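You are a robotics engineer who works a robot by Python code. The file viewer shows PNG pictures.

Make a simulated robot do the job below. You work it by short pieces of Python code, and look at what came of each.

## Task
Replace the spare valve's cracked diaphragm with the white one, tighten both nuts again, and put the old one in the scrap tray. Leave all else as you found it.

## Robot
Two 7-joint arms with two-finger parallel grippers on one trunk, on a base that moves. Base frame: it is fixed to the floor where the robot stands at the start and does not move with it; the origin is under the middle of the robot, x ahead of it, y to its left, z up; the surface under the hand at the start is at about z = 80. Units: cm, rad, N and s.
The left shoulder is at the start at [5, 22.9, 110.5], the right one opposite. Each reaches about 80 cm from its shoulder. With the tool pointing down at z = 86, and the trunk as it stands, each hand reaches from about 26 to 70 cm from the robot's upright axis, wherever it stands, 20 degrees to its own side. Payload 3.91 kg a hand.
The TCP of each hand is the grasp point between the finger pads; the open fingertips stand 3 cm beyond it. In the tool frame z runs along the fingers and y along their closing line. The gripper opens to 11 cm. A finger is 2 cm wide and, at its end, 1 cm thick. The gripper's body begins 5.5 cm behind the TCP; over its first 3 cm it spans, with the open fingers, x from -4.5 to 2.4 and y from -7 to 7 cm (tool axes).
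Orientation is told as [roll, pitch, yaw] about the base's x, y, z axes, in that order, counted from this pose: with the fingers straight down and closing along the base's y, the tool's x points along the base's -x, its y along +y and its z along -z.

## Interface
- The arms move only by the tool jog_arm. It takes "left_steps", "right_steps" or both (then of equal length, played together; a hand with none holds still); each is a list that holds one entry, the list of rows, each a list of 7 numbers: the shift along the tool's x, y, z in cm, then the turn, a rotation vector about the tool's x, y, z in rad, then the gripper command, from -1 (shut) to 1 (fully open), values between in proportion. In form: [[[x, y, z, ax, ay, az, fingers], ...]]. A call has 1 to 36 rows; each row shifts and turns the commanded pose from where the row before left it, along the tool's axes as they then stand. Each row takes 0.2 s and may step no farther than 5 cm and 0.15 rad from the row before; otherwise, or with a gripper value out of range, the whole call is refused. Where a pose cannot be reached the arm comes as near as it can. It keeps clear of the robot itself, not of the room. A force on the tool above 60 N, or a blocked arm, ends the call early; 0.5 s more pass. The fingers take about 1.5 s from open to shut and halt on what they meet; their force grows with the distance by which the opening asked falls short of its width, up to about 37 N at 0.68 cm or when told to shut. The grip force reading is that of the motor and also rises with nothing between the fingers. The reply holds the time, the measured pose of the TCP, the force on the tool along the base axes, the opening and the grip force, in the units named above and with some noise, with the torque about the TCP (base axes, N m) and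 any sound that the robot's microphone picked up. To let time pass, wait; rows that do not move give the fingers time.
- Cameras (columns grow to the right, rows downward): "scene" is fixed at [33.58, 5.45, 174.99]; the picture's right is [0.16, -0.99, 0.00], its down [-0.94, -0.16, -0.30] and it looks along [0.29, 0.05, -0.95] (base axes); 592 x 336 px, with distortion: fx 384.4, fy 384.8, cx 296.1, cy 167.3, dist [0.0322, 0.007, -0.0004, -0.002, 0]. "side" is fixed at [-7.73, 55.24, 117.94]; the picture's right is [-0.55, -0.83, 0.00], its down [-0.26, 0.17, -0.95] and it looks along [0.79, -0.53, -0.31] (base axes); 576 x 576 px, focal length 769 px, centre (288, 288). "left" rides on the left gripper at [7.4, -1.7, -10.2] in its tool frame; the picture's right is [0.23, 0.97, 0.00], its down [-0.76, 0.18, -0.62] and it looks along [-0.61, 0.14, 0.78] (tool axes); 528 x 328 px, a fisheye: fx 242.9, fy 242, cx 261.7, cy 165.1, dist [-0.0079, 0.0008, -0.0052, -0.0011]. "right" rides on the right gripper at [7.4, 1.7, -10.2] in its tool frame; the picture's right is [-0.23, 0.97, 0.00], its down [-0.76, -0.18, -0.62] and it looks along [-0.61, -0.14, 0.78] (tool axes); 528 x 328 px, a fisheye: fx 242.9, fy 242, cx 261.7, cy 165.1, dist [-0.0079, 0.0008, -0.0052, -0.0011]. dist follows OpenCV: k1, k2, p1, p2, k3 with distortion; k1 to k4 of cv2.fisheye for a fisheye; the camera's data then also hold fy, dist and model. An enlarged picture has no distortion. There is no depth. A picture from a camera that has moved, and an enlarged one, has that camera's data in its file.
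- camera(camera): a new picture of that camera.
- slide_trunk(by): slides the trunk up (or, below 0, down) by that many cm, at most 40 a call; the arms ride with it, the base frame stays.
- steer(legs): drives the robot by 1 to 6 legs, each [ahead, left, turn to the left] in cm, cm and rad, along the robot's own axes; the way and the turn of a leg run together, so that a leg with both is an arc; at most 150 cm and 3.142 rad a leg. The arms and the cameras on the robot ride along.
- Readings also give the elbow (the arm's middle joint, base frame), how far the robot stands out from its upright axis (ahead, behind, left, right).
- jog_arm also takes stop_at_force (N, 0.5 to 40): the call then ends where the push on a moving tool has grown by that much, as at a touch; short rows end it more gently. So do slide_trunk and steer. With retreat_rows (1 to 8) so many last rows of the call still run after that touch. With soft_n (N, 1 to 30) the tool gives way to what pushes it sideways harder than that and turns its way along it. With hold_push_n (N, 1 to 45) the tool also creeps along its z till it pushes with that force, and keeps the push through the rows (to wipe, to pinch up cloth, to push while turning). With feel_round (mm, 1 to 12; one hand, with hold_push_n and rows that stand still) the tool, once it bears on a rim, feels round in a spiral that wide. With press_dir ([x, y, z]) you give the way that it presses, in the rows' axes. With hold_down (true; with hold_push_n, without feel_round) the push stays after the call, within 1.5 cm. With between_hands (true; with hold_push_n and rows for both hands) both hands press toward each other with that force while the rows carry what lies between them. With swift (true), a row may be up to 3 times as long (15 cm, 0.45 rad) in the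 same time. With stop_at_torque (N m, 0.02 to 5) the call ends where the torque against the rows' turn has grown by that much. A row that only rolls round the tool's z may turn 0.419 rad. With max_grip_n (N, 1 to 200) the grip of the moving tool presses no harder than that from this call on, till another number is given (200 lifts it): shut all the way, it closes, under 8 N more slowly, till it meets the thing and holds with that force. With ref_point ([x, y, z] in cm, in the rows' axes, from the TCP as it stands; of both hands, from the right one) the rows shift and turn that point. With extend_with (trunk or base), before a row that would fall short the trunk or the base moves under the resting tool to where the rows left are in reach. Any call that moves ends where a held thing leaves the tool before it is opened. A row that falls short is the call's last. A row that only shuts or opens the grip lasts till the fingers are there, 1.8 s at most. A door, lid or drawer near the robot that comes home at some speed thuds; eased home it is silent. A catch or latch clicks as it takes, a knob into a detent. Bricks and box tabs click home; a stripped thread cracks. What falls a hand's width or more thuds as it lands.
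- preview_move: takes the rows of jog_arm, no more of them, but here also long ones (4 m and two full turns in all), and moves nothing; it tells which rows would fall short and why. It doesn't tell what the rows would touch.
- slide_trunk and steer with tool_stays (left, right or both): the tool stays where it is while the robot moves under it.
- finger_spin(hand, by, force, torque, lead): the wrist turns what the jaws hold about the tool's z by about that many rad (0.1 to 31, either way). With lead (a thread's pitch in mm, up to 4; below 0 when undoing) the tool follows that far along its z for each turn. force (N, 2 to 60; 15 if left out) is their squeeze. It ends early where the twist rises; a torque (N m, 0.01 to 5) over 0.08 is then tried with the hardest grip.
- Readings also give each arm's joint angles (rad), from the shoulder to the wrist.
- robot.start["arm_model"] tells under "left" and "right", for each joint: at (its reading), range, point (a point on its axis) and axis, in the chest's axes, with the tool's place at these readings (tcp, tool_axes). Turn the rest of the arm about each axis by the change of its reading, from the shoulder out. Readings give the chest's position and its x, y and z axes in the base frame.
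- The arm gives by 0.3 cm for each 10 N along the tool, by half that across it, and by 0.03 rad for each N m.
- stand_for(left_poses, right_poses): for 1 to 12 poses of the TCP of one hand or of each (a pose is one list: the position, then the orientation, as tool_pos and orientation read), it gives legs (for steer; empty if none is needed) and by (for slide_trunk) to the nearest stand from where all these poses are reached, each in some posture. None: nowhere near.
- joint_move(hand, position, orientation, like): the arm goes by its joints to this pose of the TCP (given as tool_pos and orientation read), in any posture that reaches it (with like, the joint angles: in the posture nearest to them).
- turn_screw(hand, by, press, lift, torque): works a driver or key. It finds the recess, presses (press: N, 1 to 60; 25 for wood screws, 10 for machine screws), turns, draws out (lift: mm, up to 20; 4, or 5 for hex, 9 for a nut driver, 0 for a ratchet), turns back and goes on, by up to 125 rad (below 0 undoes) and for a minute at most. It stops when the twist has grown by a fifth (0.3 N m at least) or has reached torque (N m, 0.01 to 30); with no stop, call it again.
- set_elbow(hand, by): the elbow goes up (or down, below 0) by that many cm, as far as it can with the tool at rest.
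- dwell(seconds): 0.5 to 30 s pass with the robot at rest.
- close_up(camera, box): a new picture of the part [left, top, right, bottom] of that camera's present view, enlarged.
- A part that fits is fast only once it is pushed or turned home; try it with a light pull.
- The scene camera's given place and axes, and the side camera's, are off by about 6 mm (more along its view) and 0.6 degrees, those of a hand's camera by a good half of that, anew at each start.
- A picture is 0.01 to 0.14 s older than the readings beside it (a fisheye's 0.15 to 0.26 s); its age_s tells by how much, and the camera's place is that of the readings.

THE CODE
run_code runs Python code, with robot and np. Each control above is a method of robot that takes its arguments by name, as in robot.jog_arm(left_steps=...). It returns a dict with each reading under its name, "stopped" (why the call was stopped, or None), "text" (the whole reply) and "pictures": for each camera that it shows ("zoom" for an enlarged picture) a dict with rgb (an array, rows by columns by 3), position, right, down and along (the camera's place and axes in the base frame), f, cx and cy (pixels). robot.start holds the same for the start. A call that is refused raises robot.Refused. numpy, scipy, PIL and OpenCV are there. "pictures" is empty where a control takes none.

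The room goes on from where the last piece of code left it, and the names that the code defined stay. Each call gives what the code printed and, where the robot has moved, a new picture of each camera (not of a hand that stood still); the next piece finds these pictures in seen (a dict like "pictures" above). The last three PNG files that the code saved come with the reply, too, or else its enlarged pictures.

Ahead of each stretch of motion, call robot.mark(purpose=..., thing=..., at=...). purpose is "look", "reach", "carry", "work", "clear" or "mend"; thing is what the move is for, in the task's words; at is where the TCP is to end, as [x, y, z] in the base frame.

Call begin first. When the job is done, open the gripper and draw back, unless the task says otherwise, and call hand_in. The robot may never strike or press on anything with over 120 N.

Request:
begin()

```text
The code runs in /workdir/runs/start0.
t: 0.0
left_tool_pos: [34.24, 23.67, 109.17]
left_orientation: [0.001, 0.0, 0.0]
left_force: [0.1, -0.1, 0.5]
left_torque: [-0.04, 0.04, 0.0]
left_grip_width: 11.01
left_grip_force: 0.0
left_joint angles: [-0.279, 2.34, 0.646, 2.084, -0.813, 1.41, -2.328]
left_elbow: [12.58, 44.51, 131.57]
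right_tool_pos: [41.3, -4.69, 102.55]
right_orientation: [0.001, -0.001, 0.0]
right_force: [0.1, 0.1, 0.2]
right_torque: [0.04, 0.01, 0.0]
right_grip_width: 11.01
right_grip_force: 0.1
right_joint angles: [1.693, 0.393, -1.368, 1.751, -1.412, 1.794, -1.754]
right_elbow: [34.07, -32.93, 114.52]
trunk travel left (down, up): [-32.5, 17.8]
robot x, y, heading: [-0.05, -0.26, 0.001]
stands out: [45.9, 29.5, 51.7, 38.9]
chest position: [0.11, 0.03, 110.6]
chest axes: [[1.0, 0.0, 0.0], [0.0, 1.0, 0.0], [0.0, 0.0, 1.0]]
at 0 s; pictures: scene, right, left, side
```

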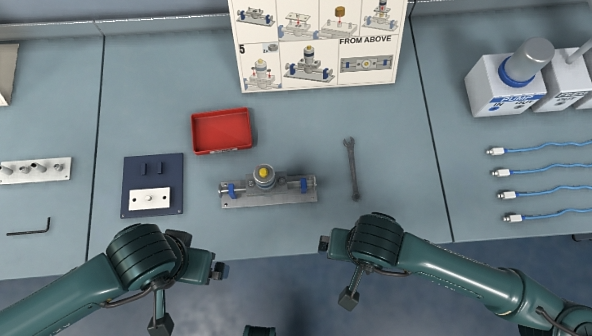

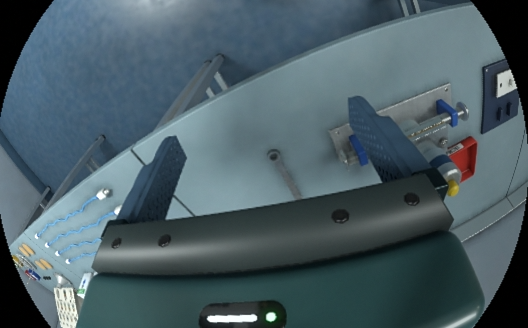

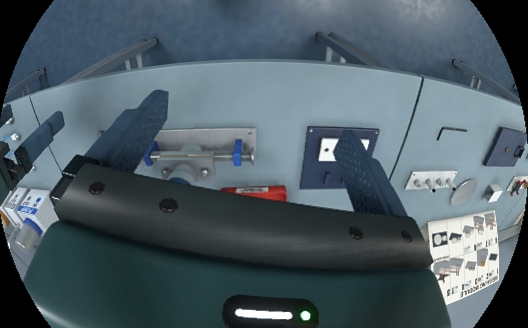

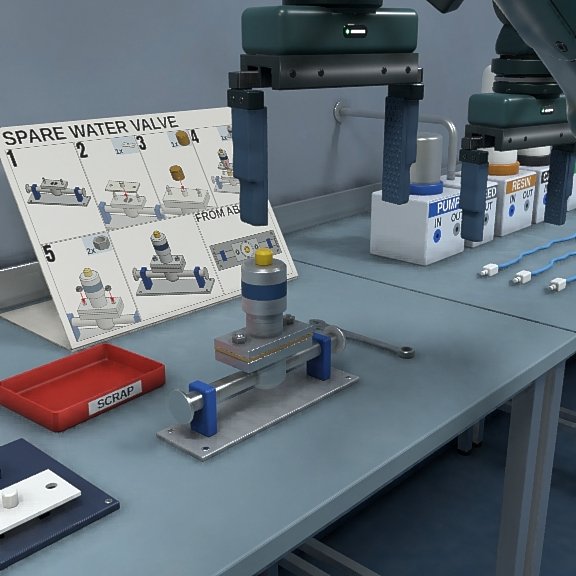

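```python
from PIL import Image
import cv2, json
print(robot.start.keys())
print(json.dumps(robot.start['arm_model'])[:3000] if 'arm_model' in robot.start else '')
def zoom(cam,box,name):
    r=robot.close_up(camera=cam,box=box)
    p=r['pictures']['zoom']
    Image.fromarray(p['rgb']).save(name)
    print(name,p['rgb'].shape,{k:v for k,v in p.items() if k!='rgb'})
    return p
z1=zoom('side',[0,100,300,360],'z1.png')
z2=zoom('side',[150,230,380,470],'z2.png')
z3=zoom('scene',[210,140,330,220],'z3.png')
```

```text
dict_keys(['stopped', 'text', 't', 'left_tool_pos', 'left_orientation', 'left_force', 'left_torque', 'left_grip_width', 'left_grip_force', 'left_joint angles', 'left_elbow', 'right_tool_pos', 'right_orientation', 'right_force', 'right_torque', 'right_grip_width', 'right_grip_force', 'right_joint angles', 'right_elbow', 'trunk travel left (down, up)', 'robot x, y, heading', 'stands out', 'chest position', 'chest axes', 'pictures', 'arm_model'])
{"left": {"at": [-0.27873, 2.34049, 0.64507, 2.08445, -0.81297, 1.4111, -2.32879], "range": [[-1.15192, 2.96706], [-0.40143, 2.56563], [-2.56563, 2.56563], [0.03491, 2.51327], [-2.86234, 2.86234], [-2.00713, 2.00713], [-3.00197, 3.00197]], "point": [[5.0, 16.46, 0.0], [5.0, 22.9, 0.0], [6.78, 29.58, 6.22], [12.71, 44.33, 21.13], [20.43, 38.28, 20.96], [34.27, 23.65, 17.73], [34.27, 23.65, 12.23]], "axis": [[0.0, -1.0, 0.0], [0.9614, 0.0, -0.2752], [-0.1915, -0.7182, -0.669], [0.4201, 0.5561, -0.7172], [-0.6785, 0.7172, 0.1587], [0.7264, 0.6873, -0.0001], [-0.0002, 0.0004, 1.0]], "slides": [false, false, false, false, false, false, false], "tcp": [34.28, 23.64, -1.27], "tool_axes": [[-1.0, 0.0003, -0.0002], [0.0003, 1.0, -0.0004], [0.0002, -0.0004, -1.0]]}, "right": {"at": [1.69332, 0.39287, -1.36816, 1.75074, -1.41127,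 1.79367, -1.75371], "range": [[-1.15192, 2.96706], [-0.40143, 2.56563], [-2.56563, 2.56563], [0.03491, 2.51327], [-2.86234, 2.86234], [-2.00713, 2.00713], [-3.00197, 3.00197]], "point": [[5.0, -16.46, 0.0], [5.0, -22.9, 0.0], [13.53, -26.46, 1.05], [34.12, -32.96, 3.99], [37.76, -24.18, 6.43], [41.39, -4.62, 10.94], [41.39, -4.62, 5.44]], "axis": [[0.0, -1.0, 0.0], [0.1222, 0.0, -0.9925], [0.9169, -0.3828, 0.1129], [-0.1962, -0.1858, 0.9628], [0.178, 0.9588, 0.2213], [-0.9832, 0.1825, -0.0001], [0.0001, 0.0003, -1.0]], "slides": [false, false, false, false, false, false, false], "tcp": [41.39, -4.62, -8.06], "tool_axes": [[-1.0, 0.0006, -0.0001], [0.0006, 1.0, 0.0003], [0.0001, 0.0003, -1.0]]}}
z1.png (576, 576, 3) {'position': array([ -7.73,  55.24, 117.94]), 'right': array([-0.5532, -0.833 ,  0.    ]), 'down': array([-0.26  ,  0.1726, -0.9501]), 'along': array([ 0.7914, -0.5256, -0.3121]), 'f': 1477.2, 'cx': 553.0, 'cy': 399.4, 'age_s': 0.105}
z2.png (576, 576, 3) {'position': array([ -7.73,  55.24, 117.94]), 'right': array([-0.5532, -0.833 ,  0.    ]), 'down': array([-0.26  ,  0.1726, -0.9501]), 'along': array([ 0.7914, -0.5256, -0.3121]), 'f': 1846.5, 'cx': 343.2, 'cy': 139.2, 'age_s': 0.105}
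z3.png (335, 592, 3) {'position': array([ 33.58,   5.45, 174.99]), 'right': array([ 0.1638, -0.9865,  0.    ]), 'down': array([-0.9421, -0.1564, -0.2965]), 'along': array([ 0.2925,  0.0486, -0.955 ]), 'f': 1609.6, 'cx': 404.6, 'cy': 114.0, 'age_s': 0.107}
at 0 s; pictures: z1.png, z2.png, z3.png
```

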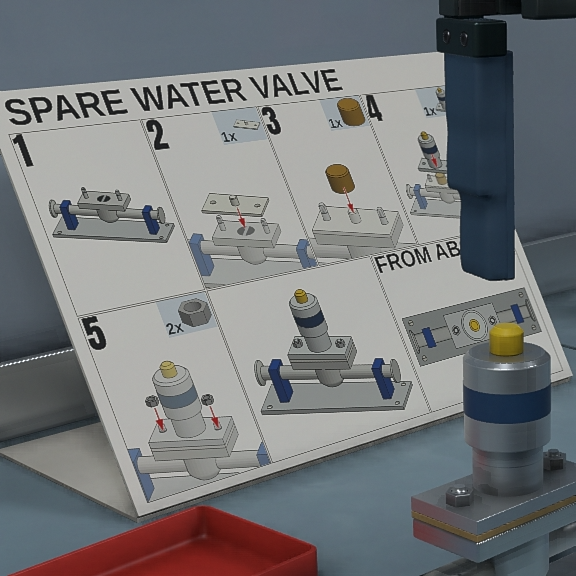

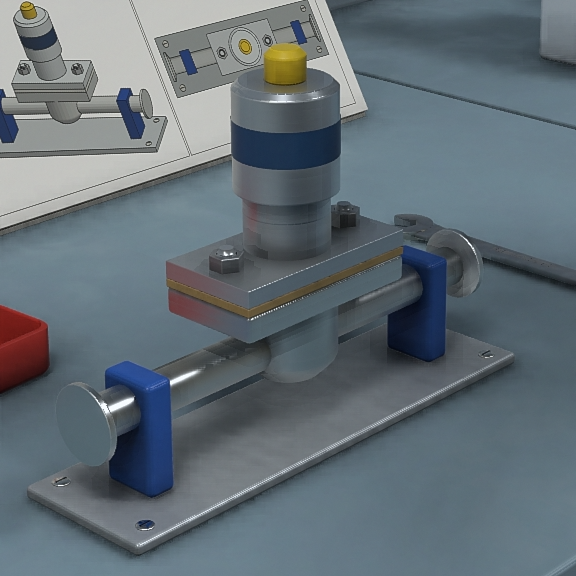

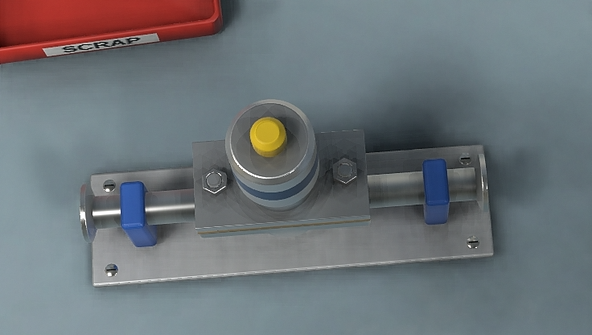

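```python
z4=zoom('scene',[225,0,410,100],'z4.png')
z5=zoom('scene',[100,145,210,225],'z5.png')
z6=zoom('scene',[300,130,410,210],'z6.png')
```

```text
z4.png (335, 592, 3) {'position': array([ 33.58,   5.45, 174.99]), 'right': array([ 0.1638, -0.9865,  0.    ]), 'down': array([-0.9421, -0.1564, -0.2965]), 'along': array([ 0.2925,  0.0486, -0.955 ]), 'f': 1233.0, 'cx': 227.3, 'cy': 541.0, 'age_s': 0.107}
z5.png (335, 592, 3) {'position': array([ 33.58,   5.45, 174.99]), 'right': array([ 0.1638, -0.9865,  0.    ]), 'down': array([-0.9421, -0.1564, -0.2965]), 'along': array([ 0.2925,  0.0486, -0.955 ]), 'f': 1614.5, 'cx': 883.1, 'cy': 93.2, 'age_s': 0.107}
z6.png (335, 592, 3) {'position': array([ 33.58,   5.45, 174.99]), 'right': array([ 0.1638, -0.9865,  0.    ]), 'down': array([-0.9421, -0.1564, -0.2965]), 'along': array([ 0.2925,  0.0486, -0.955 ]), 'f': 1609.6, 'cx': 49.5, 'cy': 155.9, 'age_s': 0.107}
at 0 s; pictures: z4.png, z5.png, z6.png
```

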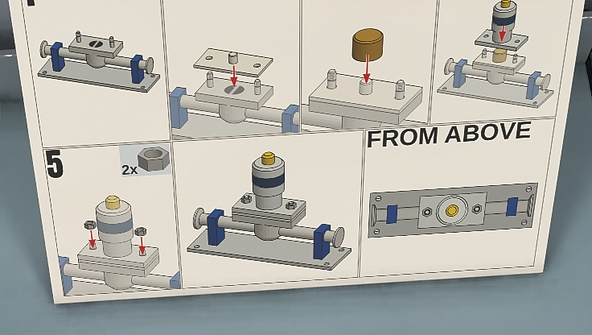

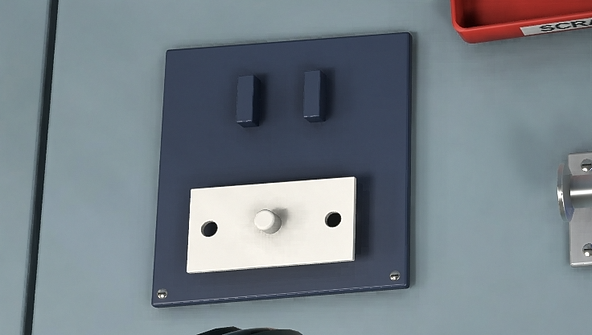

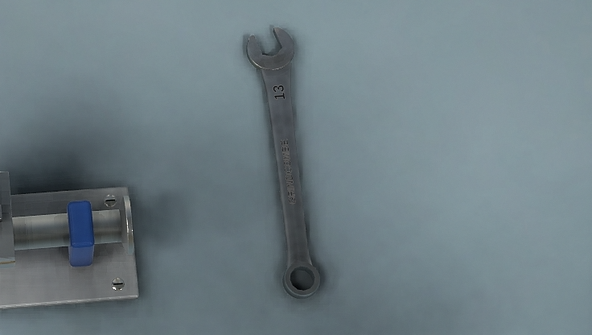

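```python
z7=zoom('side',[90,120,210,240],'z7.png')
z8=zoom('side',[0,420,150,570],'z8.png')
z9=zoom('side',[300,280,440,400],'z9.png')
```

```text
z7.png (576, 576, 3) {'position': array([ -7.73,  55.24, 117.94]), 'right': array([-0.5532, -0.833 ,  0.    ]), 'down': array([-0.26  ,  0.1726, -0.9501]), 'along': array([ 0.7914, -0.5256, -0.3121]), 'f': 3693.0, 'cx': 950.4, 'cy': 806.4, 'age_s': 0.105}
z8.png (576, 576, 3) {'position': array([ -7.73,  55.24, 117.94]), 'right': array([-0.5532, -0.833 ,  0.    ]), 'down': array([-0.26  ,  0.1726, -0.9501]), 'along': array([ 0.7914, -0.5256, -0.3121]), 'f': 2954.4, 'cx': 1105.9, 'cy': -506.9, 'age_s': 0.105}
z9.png (576, 576, 3) {'position': array([ -7.73,  55.24, 117.94]), 'right': array([-0.5532, -0.833 ,  0.    ]), 'down': array([-0.26  ,  0.1726, -0.9501]), 'along': array([ 0.7914, -0.5256, -0.3121]), 'f': 3165.4, 'cx': -49.4, 'cy': 74.1, 'age_s': 0.105}
at 0 s; pictures: z7.png, z8.png, z9.png
```

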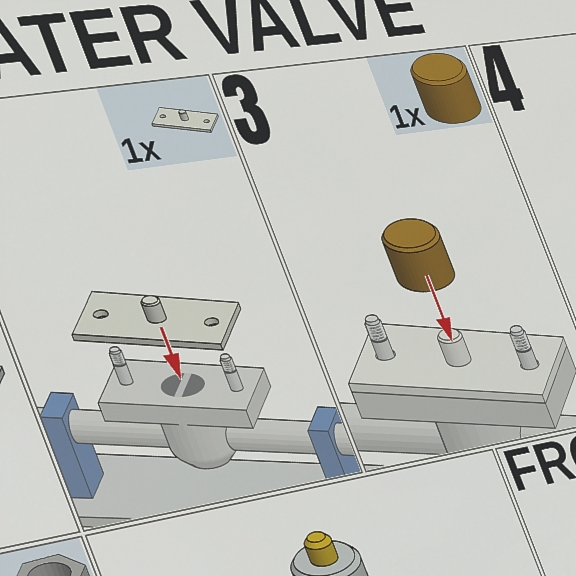

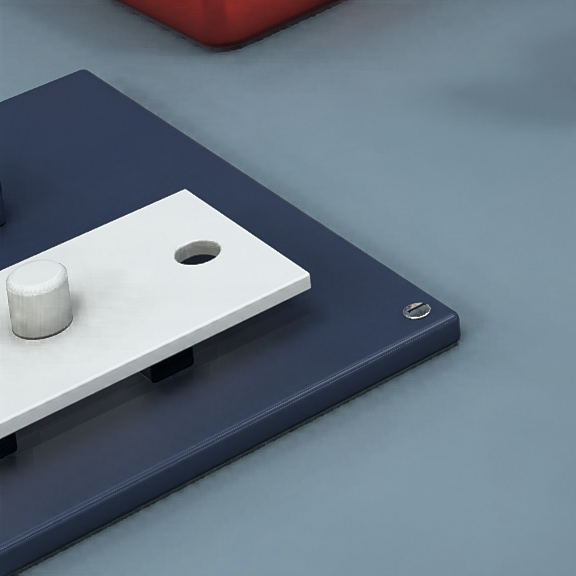

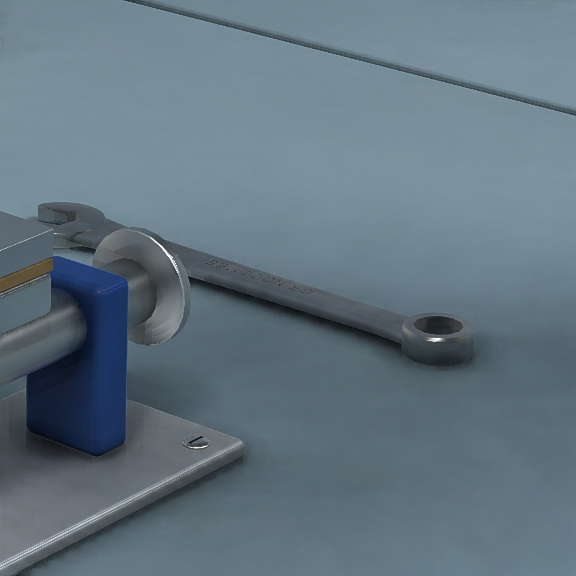

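```python
za=zoom('side',[205,300,305,400],'za.png')
zb=zoom('scene',[235,155,300,205],'zb.png')
zc=zoom('side',[220,240,320,340],'zc.png')
```

```text
za.png (576, 576, 3) {'position': array([ -7.73,  55.24, 117.94]), 'right': array([-0.5532, -0.833 ,  0.    ]), 'down': array([-0.26  ,  0.1726, -0.9501]), 'along': array([ 0.7914, -0.5256, -0.3121]), 'f': 4431.6, 'cx': 478.1, 'cy': -69.1, 'age_s': 0.105}
zb.png (335, 592, 3) {'position': array([ 33.58,   5.45, 174.99]), 'right': array([ 0.1638, -0.9865,  0.    ]), 'down': array([-0.9421, -0.1564, -0.2965]), 'along': array([ 0.2925,  0.0486, -0.955 ]), 'f': 2574.2, 'cx': 487.2, 'cy': 82.2, 'age_s': 0.107}
zc.png (576, 576, 3) {'position': array([ -7.73,  55.24, 117.94]), 'right': array([-0.5532, -0.833 ,  0.    ]), 'down': array([-0.26  ,  0.1726, -0.9501]), 'along': array([ 0.7914, -0.5256, -0.3121]), 'f': 4431.6, 'cx': 391.7, 'cy': 276.5, 'age_s': 0.105}
at 0 s; pictures: za.png, zb.png, zc.png
```

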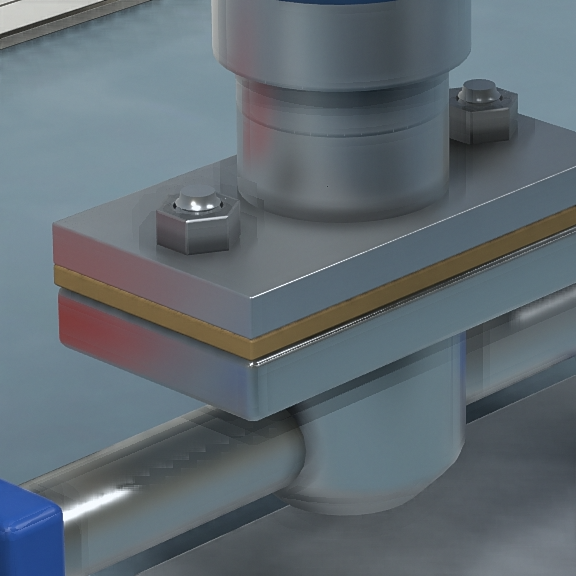

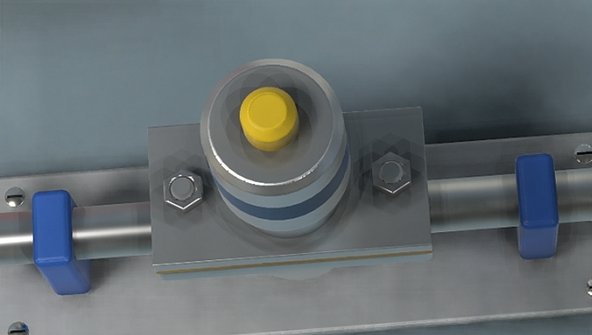

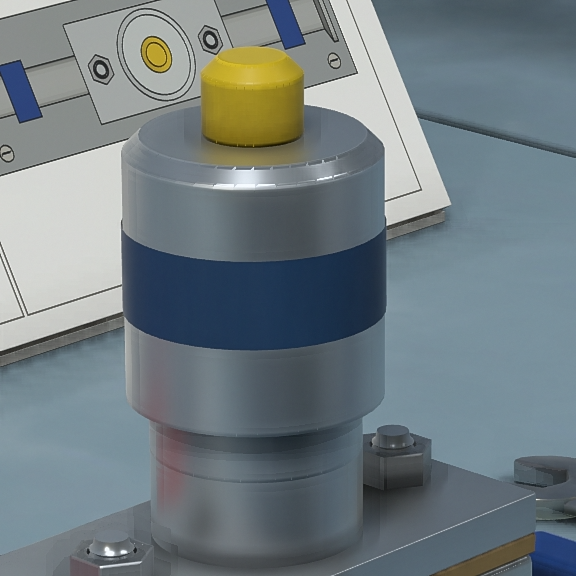

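```python
np.set_printoptions(precision=2,suppress=True,linewidth=150)
def ray(p,u,v):
    R=np.array([p['right'],p['down'],p['along']],float)
    x=(u-p['cx'])/p['f']; y=(v-p['cy'])/p.get('fy',p['f'])
    if 'dist' in p and p.get('dist') is not None and np.any(p['dist']):
        K=np.array([[p['f'],0,p['cx']],[0,p.get('fy',p['f']),p['cy']],[0,0,1]])
        pts=np.array([[[u,v]]],float)
        if 'fish' in str(p.get('model','')):
            x,y=cv2.fisheye.undistortPoints(pts,K,np.array(p['dist'],float)).ravel()
        else:
            x,y=cv2.undistortPoints(pts,K,np.array(p['dist'],float)).ravel()
    d=R.T@np.array([x,y,1.]); return np.array(p['position'],float),d/np.linalg.norm(d)
def tri(*obs):
    A=np.zeros((3,3));b=np.zeros(3);rs=[]
    for p,u,v in obs:
        o,d=ray(p,u,v);M=np.eye(3)-np.outer(d,d);A+=M;b+=M@o;rs.append((o,M))
    X=np.linalg.solve(A,b)
    return X,np.array([np.linalg.norm(M@(X-o)) for o,M in rs])
def onz(p,u,v,z):
    o,d=ray(p,u,v);return o+d*(z-o[2])/d[2]
def proj(p,X):
    R=np.array([p['right'],p['down'],p['along']],float)
    c=R@(np.array(X,float)-p['position'])
    if 'dist' in p and p.get('dist') is not None and np.any(p['dist']):
        K=np.array([[p['f'],0,p['cx']],[0,p.get('fy',p['f']),p['cy']],[0,0,1]])
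        if 'fish' in str(p.get('model','')):
            return cv2.fisheye.projectPoints(c.reshape(1,1,3),np.zeros(3),np.zeros(3),K,np.array(p['dist'],float))[0].ravel()
        return cv2.projectPoints(c.reshape(1,3),np.zeros(3),np.zeros(3),K,np.array(p['dist'],float))[0].ravel()
    return np.array([p['cx']+p['f']*c[0]/c[2],p['cy']+p['f']*c[1]/c[2]])
for k,p in robot.start['pictures'].items(): print(k,{a:b for a,b in p.items() if a!='rgb'})
print('studL',tri((za,197,192),(zb,182,187)))
print('studR',tri((za,479,84),(zb,390,172)))
print('flange near-left',tri((za,251,297),(zb,153,264)))
print('flange far-left',tri((za,52,222),(zb,148,127)))
print('flange near-right',tri((zc,536,493),(zb,431,244)))
print('cap',tri((zc,252,57),(zb,268,108)))
print('base near-left',tri((z2,137,546),(z3,93,284)))
print('base near-right',tri((z2,515,354),(z3,493,253)))
print('base far-left',tri((z2,27,490),(z3,91,175)))
print('ring',tri((z9,437,324),(z6,302,278)))
print('white NR',tri((z8,311,275),(z5,355,259)))
print('white FR',tri((z8,186,189),(z5,356,177)))
print('white hole',tri((z8,197,252),(z5,333,219)))
print('white boss',tri((z8,37,274),(z5,265,220)))
print('mat screw',tri((z8,416,310),(z5,395,276)))
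```

```text
scene {'position': array([ 33.58,   5.45, 174.99]), 'right': array([ 0.16, -0.99,  0.  ]), 'down': array([-0.94, -0.16, -0.3 ]), 'along': array([ 0.29,  0.05, -0.95]), 'f': 384.4, 'cx': 296.1, 'cy': 167.3, 'fy': 384.8, 'dist': array([ 0.03,  0.01, -0.  , -0.  ,  0.  ]), 'model': 'radial', 'age_s': 0.107}
right {'position': array([ 33.93,  -2.82, 112.71]), 'right': array([0.23, 0.97, 0.  ]), 'down': array([ 0.76, -0.18,  0.62]), 'along': array([ 0.61, -0.14, -0.78]), 'f': 242.9, 'cx': 261.7, 'cy': 165.1, 'fy': 242.0, 'dist': array([-0.01,  0.  , -0.01, -0.  ]), 'model': 'fisheye', 'age_s': 0.201}
left {'position': array([ 26.94,  22.02, 119.32]), 'right': array([-0.23,  0.97,  0.  ]), 'down': array([0.76, 0.18, 0.62]), 'along': array([ 0.61,  0.14, -0.78]), 'f': 242.9, 'cx': 261.7, 'cy': 165.1, 'fy': 242.0, 'dist': array([-0.01,  0.  , -0.01, -0.  ]), 'model': 'fisheye', 'age_s': 0.21}
side {'position': array([ -7.73,  55.24, 117.94]), 'right': array([-0.55, -0.83,  0.  ]), 'down': array([-0.26,  0.17, -0.95]), 'along': array([ 0.79, -0.53, -0.31]), 'f': 769.4, 'cx': 288.0, 'cy': 288.0, 'age_s': 0.105}
studL (array([54.39, 19.63, 89.66]), array([0.16, 0.16]))
studR (array([56.07, 12.67, 89.74]), array([0.15, 0.15]))
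flange near-left (array([51.74, 20.18, 88.77]), array([0.13, 0.13]))
flange far-left (array([56.53, 21.37, 88.78]), array([0.15, 0.15]))
flange near-right (array([54.01, 10.9 , 88.77]), array([0.14, 0.14]))
cap (array([55.4 , 16.12, 97.54]), array([0.09, 0.09]))
base near-left (array([49.1 , 26.91, 80.62]), array([0.14, 0.14]))
base near-right (array([54.84,  3.69, 80.62]), array([0.11, 0.11]))
base far-left (array([55.66, 28.55, 80.52]), array([0.16, 0.16]))
ring (array([57.41, -5.77, 81.09]), array([0.17, 0.17]))
white NR (array([47.03, 38.99, 82.41]), array([0.18, 0.18]))
white FR (array([51.8 , 40.19, 82.47]), array([0.18, 0.18]))
white hole (array([49.09, 40.81, 82.52]), array([0.15, 0.15]))
white boss (array([48.2 , 44.26, 83.69]), array([0.17, 0.17]))
mat screw (array([46.64, 36.91, 80.99]), array([0.18, 0.18]))
at 0 s; pictures: none, as the robot has not moved
```

```python
zd=zoom('side',[205,0,445,240],'zd.png')
ze=zoom('scene',[330,130,380,206],'ze.png')
zf=zoom('right',[240,130,330,215],'zf.png')
```

```text
zd.png (576, 576, 3) {'position': array([ -7.73,  55.24, 117.94]), 'right': array([-0.55, -0.83,  0.  ]), 'down': array([-0.26,  0.17, -0.95]), 'along': array([ 0.79, -0.53, -0.31]), 'f': 1846.5, 'cx': 199.2, 'cy': 691.2, 'age_s': 0.105}
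ze.png (335, 592, 3) {'position': array([ 33.58,   5.45, 174.99]), 'right': array([ 0.16, -0.99,  0.  ]), 'down': array([-0.94, -0.16, -0.3 ]), 'along': array([ 0.29,  0.05, -0.95]), 'f': 1694.1, 'cx': 36.3, 'cy': 164.2, 'age_s': 0.107}
zf.png (528, 528, 3) {'position': array([ 33.93,  -2.82, 112.71]), 'right': array([0.23, 0.97, 0.  ]), 'down': array([ 0.76, -0.18,  0.62]), 'along': array([ 0.61, -0.14, -0.78]), 'f': 1374.8, 'cx': 124.7, 'cy': 219.5, 'age_s': 0.201}
at 0 s; pictures: zd.png, ze.png, zf.png
```

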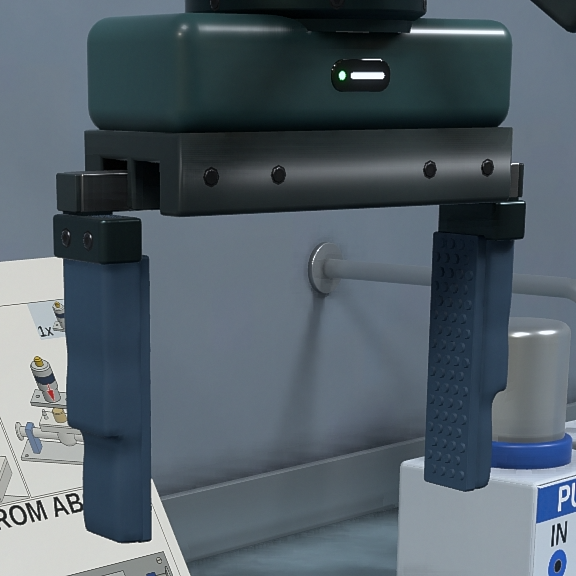

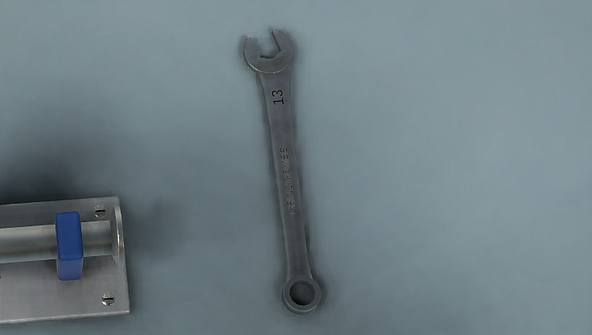

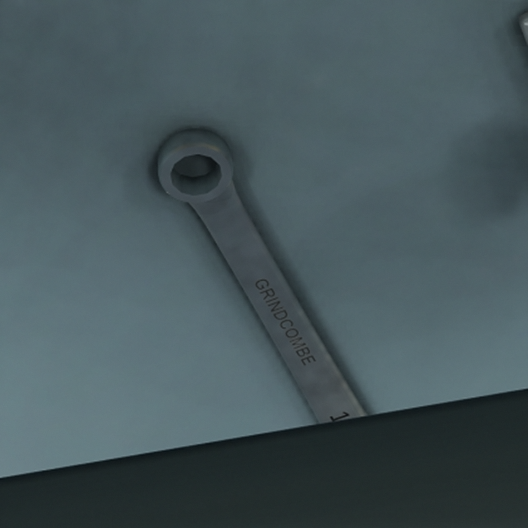

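```python
def crop(p,box,s,name,gain=1.0):
    im=Image.fromarray(p['rgb']).crop(box)
    im=im.resize((int(im.width*s),int(im.height*s)),Image.BICUBIC)
    a=np.array(im).astype(float)
    if gain!=1.0:
        lo,hi=np.percentile(a,0.5),np.percentile(a,99.7); a=(a-lo)/(hi-lo)*255
    Image.fromarray(np.clip(a,0,255).astype(np.uint8)).save(name)
zg=robot.close_up(camera='right',box=[258,140,290,172])['pictures']['zoom']
zh=robot.close_up(camera='scene',box=[335,132,365,152])['pictures']['zoom']
zi=robot.close_up(camera='side',box=[300,310,345,355])['pictures']['zoom']
crop(zg,(0,0,528,528),1,'zg.png',2)
crop(zh,(0,0,592,335),1.5,'zh.png',2)
crop(zi,(0,0,576,576),1,'zi.png',2)
for z in (zg,zh,zi): print(z['f'],z['cx'],z['cy'])
```

```text
1969.7 163.1 338.7
6079.3 -556.7 566.8
9848.0 -153.6 -281.6
at 0 s; pictures: zg.png, zh.png, zi.png
```

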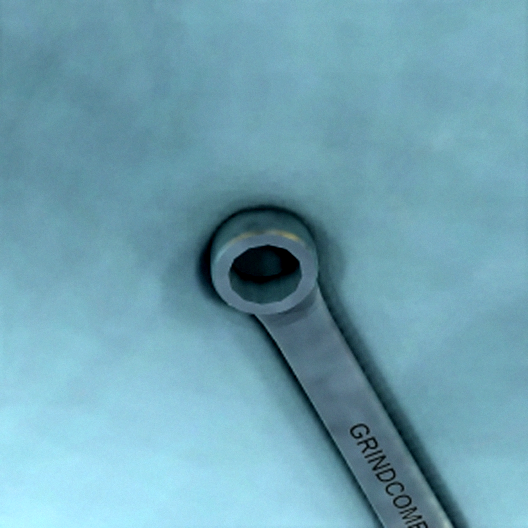

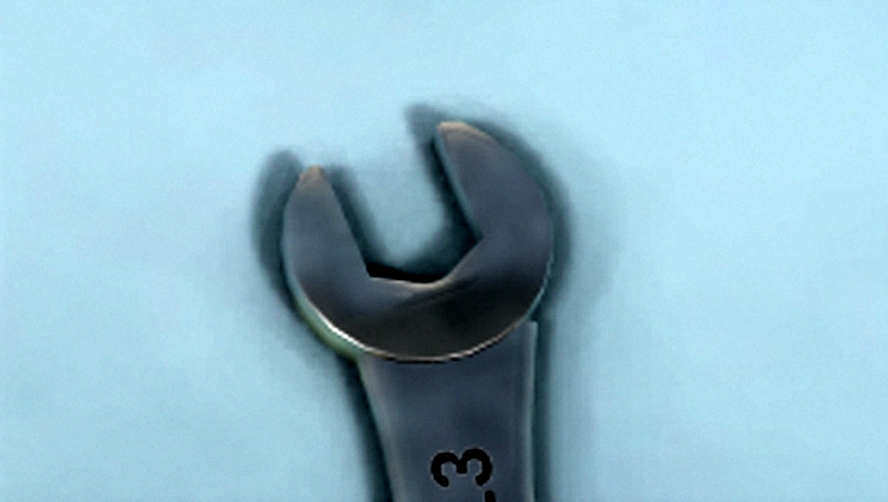

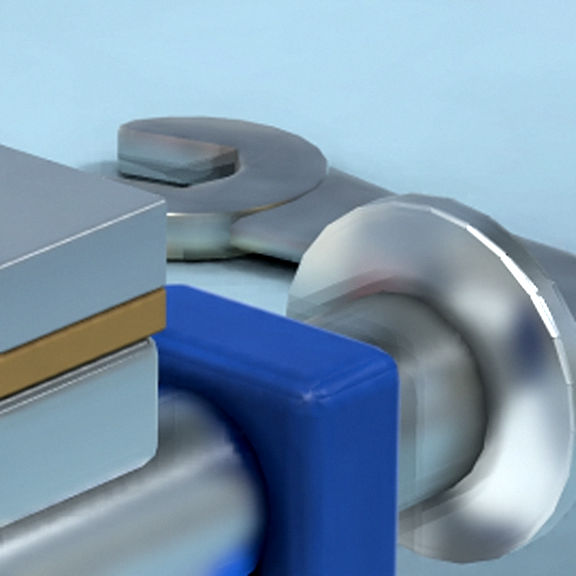

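```python
zj=zoom('scene',[100,215,240,335],'zj.png')
zk=zoom('scene',[305,205,425,315],'zk.png')
zl=zoom('side',[440,70,576,250],'zl.png')
```

```text
zj.png (335, 592, 3) {'position': array([ 33.58,   5.45, 174.99]), 'right': array([ 0.16, -0.99,  0.  ]), 'down': array([-0.94, -0.16, -0.3 ]), 'along': array([ 0.29,  0.05, -0.95]), 'f': 1079.7, 'cx': 646.0, 'cy': -132.7, 'age_s': 0.107}
zk.png (335, 592, 3) {'position': array([ 33.58,   5.45, 174.99]), 'right': array([ 0.16, -0.99,  0.  ]), 'down': array([-0.94, -0.16, -0.3 ]), 'along': array([ 0.29,  0.05, -0.95]), 'f': 1176.9, 'cx': 85.4, 'cy': -115.2, 'age_s': 0.107}
zl.png (576, 576, 3) {'position': array([ -7.73,  55.24, 117.94]), 'right': array([-0.55, -0.83,  0.  ]), 'down': array([-0.26,  0.17, -0.95]), 'along': array([ 0.79, -0.53, -0.31]), 'f': 2462.0, 'cx': -345.6, 'cy': 697.6, 'age_s': 0.105}
at 0 s; pictures: zj.png, zk.png, zl.png
```

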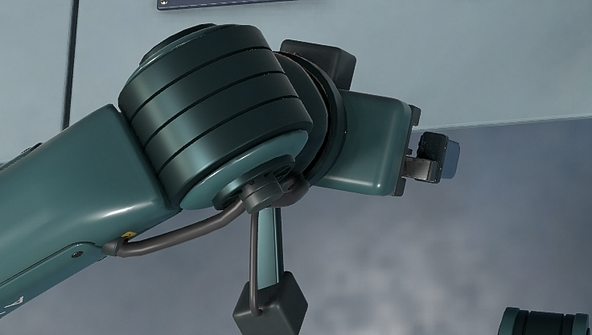

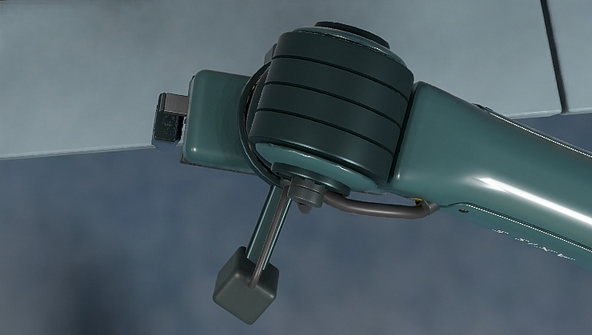

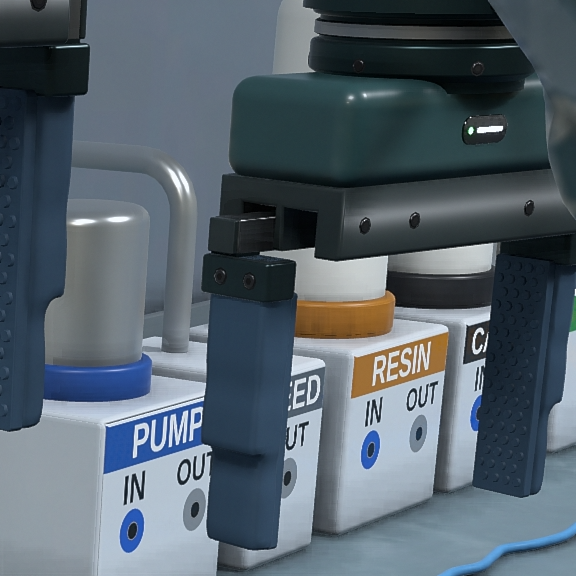

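```python
l1=zoom('left',[135,110,265,200],'l1.png')
l2=zoom('left',[290,110,390,200],'l2.png')
r1=zoom('right',[385,70,485,170],'r1.png')
```

```text
l1.png (528, 528, 3) {'position': array([ 26.94,  22.02, 119.32]), 'right': array([-0.23,  0.97,  0.  ]), 'down': array([0.76, 0.18, 0.62]), 'along': array([ 0.61,  0.14, -0.78]), 'f': 877.4, 'cx': 515.8, 'cy': 305.9, 'age_s': 0.21}
l2.png (528, 528, 3) {'position': array([ 26.94,  22.02, 119.32]), 'right': array([-0.23,  0.97,  0.  ]), 'down': array([0.76, 0.18, 0.62]), 'along': array([ 0.61,  0.14, -0.78]), 'f': 1099.2, 'cx': -128.9, 'cy': 317.0, 'age_s': 0.21}
r1.png (528, 528, 3) {'position': array([ 33.93,  -2.82, 112.71]), 'right': array([0.23, 0.97, 0.  ]), 'down': array([ 0.76, -0.18,  0.62]), 'along': array([ 0.61, -0.14, -0.78]), 'f': 573.8, 'cx': -320.1, 'cy': 436.6, 'age_s': 0.201}
at 0 s; pictures: l1.png, l2.png, r1.png
```

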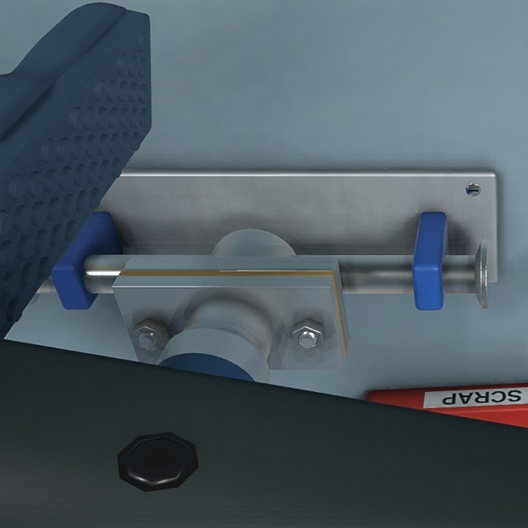

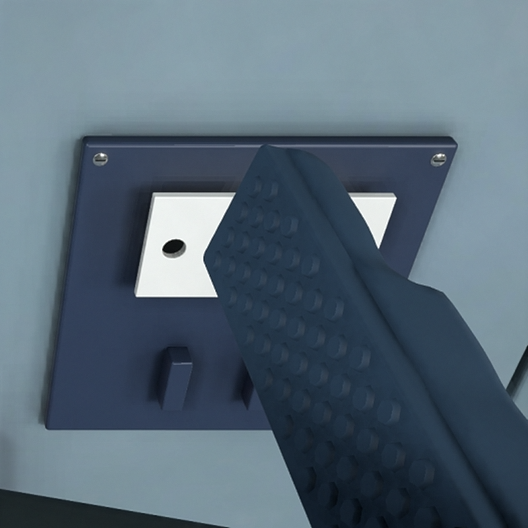

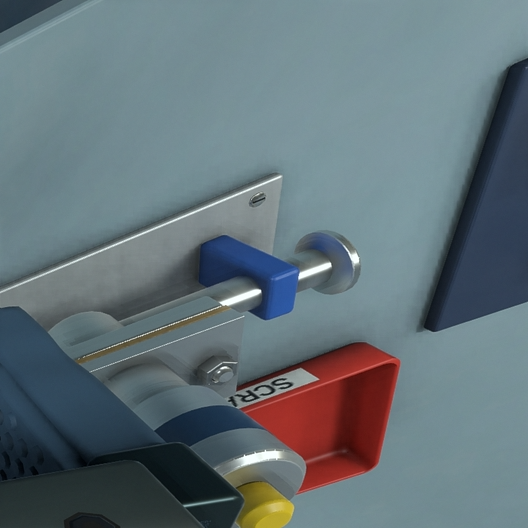

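```python
r=robot.camera(camera='right')
print(r.keys()); print(r['text'])
P=[]
for i in range(8):
    r=robot.camera(camera='right'); p=r['pictures']['right']; P.append(np.r_[p['position'],p['along']*100])
    print(r.get('t'),r.get('right_tool_pos'))
print(np.array(P))
import inspect
print([m for m in dir(robot) if not m.startswith('_')])
```

```text
dict_keys(['stopped', 'text', 'taken', 'pictures'])
taken
None None
None None
None None
None None
None None
None None
None None
None None
[[ 33.93  -2.82 112.71  60.67 -14.02 -78.24]
 [ 33.93  -2.82 112.71  60.67 -14.02 -78.24]
 [ 33.93  -2.82 112.71  60.67 -14.02 -78.24]
 [ 33.93  -2.82 112.71  60.67 -14.02 -78.24]
 [ 33.93  -2.82 112.71  60.67 -14.02 -78.24]
 [ 33.93  -2.82 112.71  60.67 -14.02 -78.24]
 [ 33.93  -2.82 112.71  60.67 -14.02 -78.24]
 [ 33.93  -2.82 112.71  60.67 -14.02 -78.24]]
['Refused', 'start']
at 0 s; pictures: none, as the robot has not moved
```

```python
from scipy.spatial.transform import Rotation as Rot
from scipy.optimize import least_squares
R0=np.diag([-1.,1,-1])
def Rof(o): return Rot.from_euler('xyz',o).as_matrix()@R0
def oof(R): return Rot.from_matrix(R@R0).as_euler('xyz')
def tag(p,cam): p['cam']=cam; return p
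for p in (z1,z2,z7,z8,z9,za,zc,zd,zi,zl): tag(p,'side')
for p in (z3,z4,z5,z6,zb,ze,zh,zj,zk): tag(p,'scene')
for p in (l1,l2): tag(p,'left')
for p in (r1,zf,zg): tag(p,'right')
CAL={c:np.zeros(6) for c in ('scene','side','left','right')}
def corr(p,cal=None):
    c=(cal or CAL)[p['cam']]
    R=np.array([p['right'],p['down'],p['along']],float)
    u,_,vt=np.linalg.svd(R);R=u@vt
    q=dict(p); q['position']=np.array(p['position'])+R.T@c[:3]
    R2=Rot.from_rotvec(c[3:]).as_matrix()@R
    q['right'],q['down'],q['along']=R2
    return q
F={'studL':[(za,197,192),(zb,182,187),(l1,307,339),(r1,222,375)],
'studR':[(za,479,84),(zb,390,172),(l1,146,342)],
'bNL':[(z2,145,524),(z3,111,270),(l1,473,189),(r1,257,200)],
'bNR':[(z2,487,353),(z3,473,243),(z9,196,441),(z6,118,283)],
'bFL':[(z2,61,481),(z3,109,186)],
'mNR':[(z8,416,310),(z5,395,276),(l2,100,159)],
'mNL':[(z5,162,294),(l2,438,159)],
'wHR':[(z8,197,252),(z5,333,219),(l2,174,248)],
'wNR':[(z8,311,275),(z5,355,259),(l2,152,196)],
'wFR':[(z8,186,189),(z5,356,177),(l2,135,296)],
'wB':[(z8,37,274),(z5,265,220)],
'ring':[(z9,437,324),(z6,302,278),(zf,196,174),(zg,264,273)],
'cap':[(zc,252,57),(zb,268,108)],
'fNL':[(za,251,297),(zb,153,264),(l1,332,288),(r1,244,316)],
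'fFL':[(za,52,222),(zb,148,127)],
'fNR':[(zc,536,493),(zb,431,244),(l1,112,288)],
}
TL=np.array([34.27,23.66,109.21]);TR=np.array([41.35,-4.62,102.48])
def tp(T,x,y,z): return T+R0@np.array([x,y,z])
e=0.95
K=[(zd,84,527,tp(TL,-e,6.45,2.97)),(zd,120,541,tp(TL,e,6.45,2.97)),(zd,151,539,tp(TL,e,5.52,2.97)),
(zd,424,483,tp(TL,-e,-5.52,2.97)),(zd,463,490,tp(TL,e,-5.52,2.97)),(zd,488,487,tp(TL,e,-6.45,2.97)),
(zl,207,538,tp(TR,-e,6.45,2.97)),(zl,245,551,tp(TR,e,6.45,2.97)),(zl,277,547,tp(TR,e,5.52,2.97)),
(zl,473,490,tp(TR,-e,-5.52,2.97)),(zl,513,497,tp(TR,e,-5.52,2.97)),(zl,540,493,tp(TR,e,-6.45,2.97)),
(l1,148,14,tp(TL,e,-5.52,2.97)),(l1,151,130,tp(TL,-e,-5.52,2.97)),(l2,266,145,tp(TL,e,5.52,2.97)),(l2,204,258,tp(TL,-e,5.52,2.97))]
for p,u,v,X in K: print(p['cam'],proj(p,X)-[u,v])
def bundle(F,K,ksig=0.08):
    names=list(F);cams=list(CAL)
    x0=np.r_[np.concatenate([CAL[c] for c in cams]),np.concatenate([tri(*[(corr(p),u,v) for p,u,v in F[n]])[0] for n in names])]
    def res(x):
        cal={c:x[6*i:6*i+6] for i,c in enumerate(cams)};r=[]
        for c in cams:
            s=0.6 if c in('scene','side') else 0.33
            r+=list(cal[c][:3]/(s*np.array([.7,.7,1.3])))+list(cal[c][3:]/np.radians(s*0.7))
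        for i,n in enumerate(names):
            X=x[24+3*i:27+3*i]
            for p,u,v in F[n]: r+=list((proj(corr(p,cal),X)-[u,v])/1.2)
        for p,u,v,X in K:
            d=np.linalg.norm(X-p['position']); r+=list((proj(corr(p,cal),X)-[u,v])/(ksig*p['f']/d))
        return np.array(r)
    s=least_squares(res,x0,loss='soft_l1',x_scale='jac')
    for i,c in enumerate(cams): CAL[c]=s.x[6*i:6*i+6]; print(c,CAL[c][:3],np.degrees(CAL[c][3:]))
    cov=np.linalg.inv(s.jac.T@s.jac);sd=np.sqrt(np.diag(cov))
    PT={n:s.x[24+3*i:27+3*i] for i,n in enumerate(names)}
    for i,n in enumerate(names): print(n,PT[n],sd[24+3*i:27+3*i],[np.round(proj(corr(p),PT[n])-[u,v],1).tolist() for p,u,v in F[n]])
    return PT
PT=bundle(F,K)
for p,u,v,X in K: print(p['cam'],proj(corr(p),X)-[u,v])
```

```text
side [12.56  4.85]
side [12.76  4.48]
side [11.12  1.96]
side [ 6.06 -0.37]
side [8.19 3.39]
side [6.3  2.83]
side [11.24  1.45]
side [21.01  2.06]
side [11.22  1.58]
side [ 8.71 -1.88]
side [17.71  2.65]
side [9.5  2.85]
left [28.42 34.35]
left [26.3  24.92]
left [ 5.78 24.75]
left [10.27 19.96]
scene [0.02 0.41 0.46] [-0.3  -0.24 -0.47]
side [0.03 0.02 0.39] [ 0.04 -0.29  0.12]
left [0.26 0.35 0.38] [-0.17 -0.01  0.37]
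right [-0.02  0.07  0.08] [-0.05  0.02 -0.49]
studL [54.57 19.16 89.47] [0.19 0.09 0.15] [[1.0, 1.1], [-0.4, -0.4], [-0.1, 3.6], [1.1, 1.4]]
studR [56.17 12.22 89.58] [0.21 0.11 0.15] [[0.8, 0.2], [-0.3, -0.4], [0.8, 1.0]]
bNL [50.35 25.53 80.58] [0.19 0.1  0.21] [[-0.1, 0.1], [0.3, 0.4], [0.1, 0.5], [-0.0, -0.1]]
bNR [55.35  4.56 80.69] [0.23 0.15 0.2 ] [[-0.6, 0.2], [0.2, -0.7], [0.1, -0.1], [0.1, 1.2]]
bFL [55.41 26.75 80.54] [0.22 0.11 0.23] [[-0.1, -0.0], [0.1, 0.1]]
mNR [47.07 36.43 80.67] [0.17 0.11 0.22] [[-0.1, -0.1], [0.2, -0.3], [0.1, -0.5]]
mNL [43.91 49.6  80.71] [0.21 0.26 0.39] [[0.6, -0.2], [0.4, -0.0]]
wHR [49.54 40.32 82.18] [0.19 0.13 0.22] [[-0.2, -0.1], [0.4, 0.2], [0.0, -0.1]]
wNR [47.47 38.52 82.08] [0.17 0.12 0.21] [[0.1, 0.0], [-0.1, -0.3], [0.0, -0.1]]
wFR [52.25 39.7  82.14] [0.2  0.14 0.22] [[0.1, -0.0], [-0.5, -0.4], [-0.2, -0.3]]
wB [48.7  43.79 83.33] [0.2  0.15 0.22] [[0.2, 0.1], [-0.4, -0.3]]
ring [57.39 -6.18 81.01] [0.25 0.2  0.21] [[0.0, -0.2], [0.0, -0.7], [-0.6, -0.4], [0.4, -0.0]]
cap [55.5  15.67 97.37] [0.2  0.1  0.11] [[-0.5, -0.1], [0.7, 0.8]]
fNL [51.89 19.75 88.61] [0.18 0.09 0.15] [[-1.3, -0.5], [-0.4, 1.5], [-2.7, -0.9], [-0.9, -0.1]]
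fFL [56.73 20.88 88.58] [0.21 0.09 0.16] [[0.2, 0.1], [-0.2, -0.3]]
fNR [54.1  10.46 88.63] [0.2  0.11 0.15] [[-0.5, -0.2], [0.1, 0.1], [-0.4, -1.0]]
side [1.41 1.24]
side [1.83 1.01]
side [ 0.46 -1.45]
side [-2.53 -3.23]
side [-0.17  0.65]
side [-1.92  0.15]
side [ 0.29 -0.55]
side [10.22  0.19]
side [ 0.49 -0.24]
side [-1.71 -3.3 ]
side [7.4  1.35]
side [-0.79  1.61]
left [3.23 3.86]
left [ 2.46 -0.37]
left [-2.6   0.53]
left [0.57 0.06]
at 0 s; pictures: none, as the robot has not moved
```

```python
r2=tag(zoom('right',[130,115,210,195],'r2.png'),'right')
r3=tag(zoom('right',[325,80,405,160],'r3.png'),'right')
zm=tag(zoom('scene',[180,95,270,165],'zm.png'),'scene')
c=corr(zh)
print('jaw corner',tri((c,482/1.5,237/1.5),(corr(zi),237,149)))
print('jaw tip',tri((c,440/1.5,127/1.5),(corr(zi),119,134)))
for zz in (80.85,):
    for n,(u,v) in dict(a=(370,275),b=(482,237),V=(440,283),ta=(322,168),tb=(440,127),L=(283,245),Rr=(553,230),B=(425,360),hl=(358,360),hr=(537,322)).items(): print(n,onz(c,u/1.5,v/1.5,zz))
c=corr(ze)
for u,v in [(266,120),(290,118),(276,200),(301,198),(286,270),(309,268),(302,293)]: print(u,v,onz(c,u,v,80.7))
```

```text
r2.png (528, 528, 3) {'position': array([ 33.93,  -2.82, 112.71]), 'right': array([0.23, 0.97, 0.  ]), 'down': array([ 0.76, -0.18,  0.62]), 'along': array([ 0.61, -0.14, -0.78]), 'f': 1323.9, 'cx': 813.9, 'cy': 327.5, 'age_s': 0.201}
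r3.png (528, 528, 3) {'position': array([ 33.93,  -2.82, 112.71]), 'right': array([0.23, 0.97, 0.  ]), 'down': array([ 0.76, -0.18,  0.62]), 'along': array([ 0.61, -0.14, -0.78]), 'f': 1195.9, 'cx': -319.5, 'cy': 529.1, 'age_s': 0.201}
zm.png (335, 592, 3) {'position': array([ 33.58,   5.45, 174.99]), 'right': array([ 0.16, -0.99,  0.  ]), 'down': array([-0.94, -0.16, -0.3 ]), 'along': array([ 0.29,  0.05, -0.95]), 'f': 1842.2, 'cx': 635.2, 'cy': 345.5, 'age_s': 0.107}
jaw corner (array([71.96, -3.4 , 80.54]), array([0.01, 0.01]))
jaw tip (array([73.25, -2.79, 80.43]), array([0.03, 0.03]))
a [71.19 -2.21 80.85]
b [71.83 -3.38 80.85]
V [71.22 -2.99 80.85]
ta [72.36 -1.55 80.85]
tb [73.05 -2.78 80.85]
L [71.39 -1.23 80.85]
Rr [72.03 -4.14 80.85]
B [70.29 -2.93 80.85]
hl [70.18 -2.2  80.85]
hr [70.93 -4.09 80.85]
266 120 [67.4  -3.02 80.7 ]
290 118 [67.74 -4.39 80.7 ]
276 200 [62.64 -4.15 80.7 ]
301 198 [62.98 -5.56 80.7 ]
286 270 [58.6  -5.18 80.7 ]
309 268 [58.92 -6.46 80.7 ]
302 293 [57.41 -6.22 80.7 ]
at 0 s; pictures: r2.png, r3.png, zm.png
```

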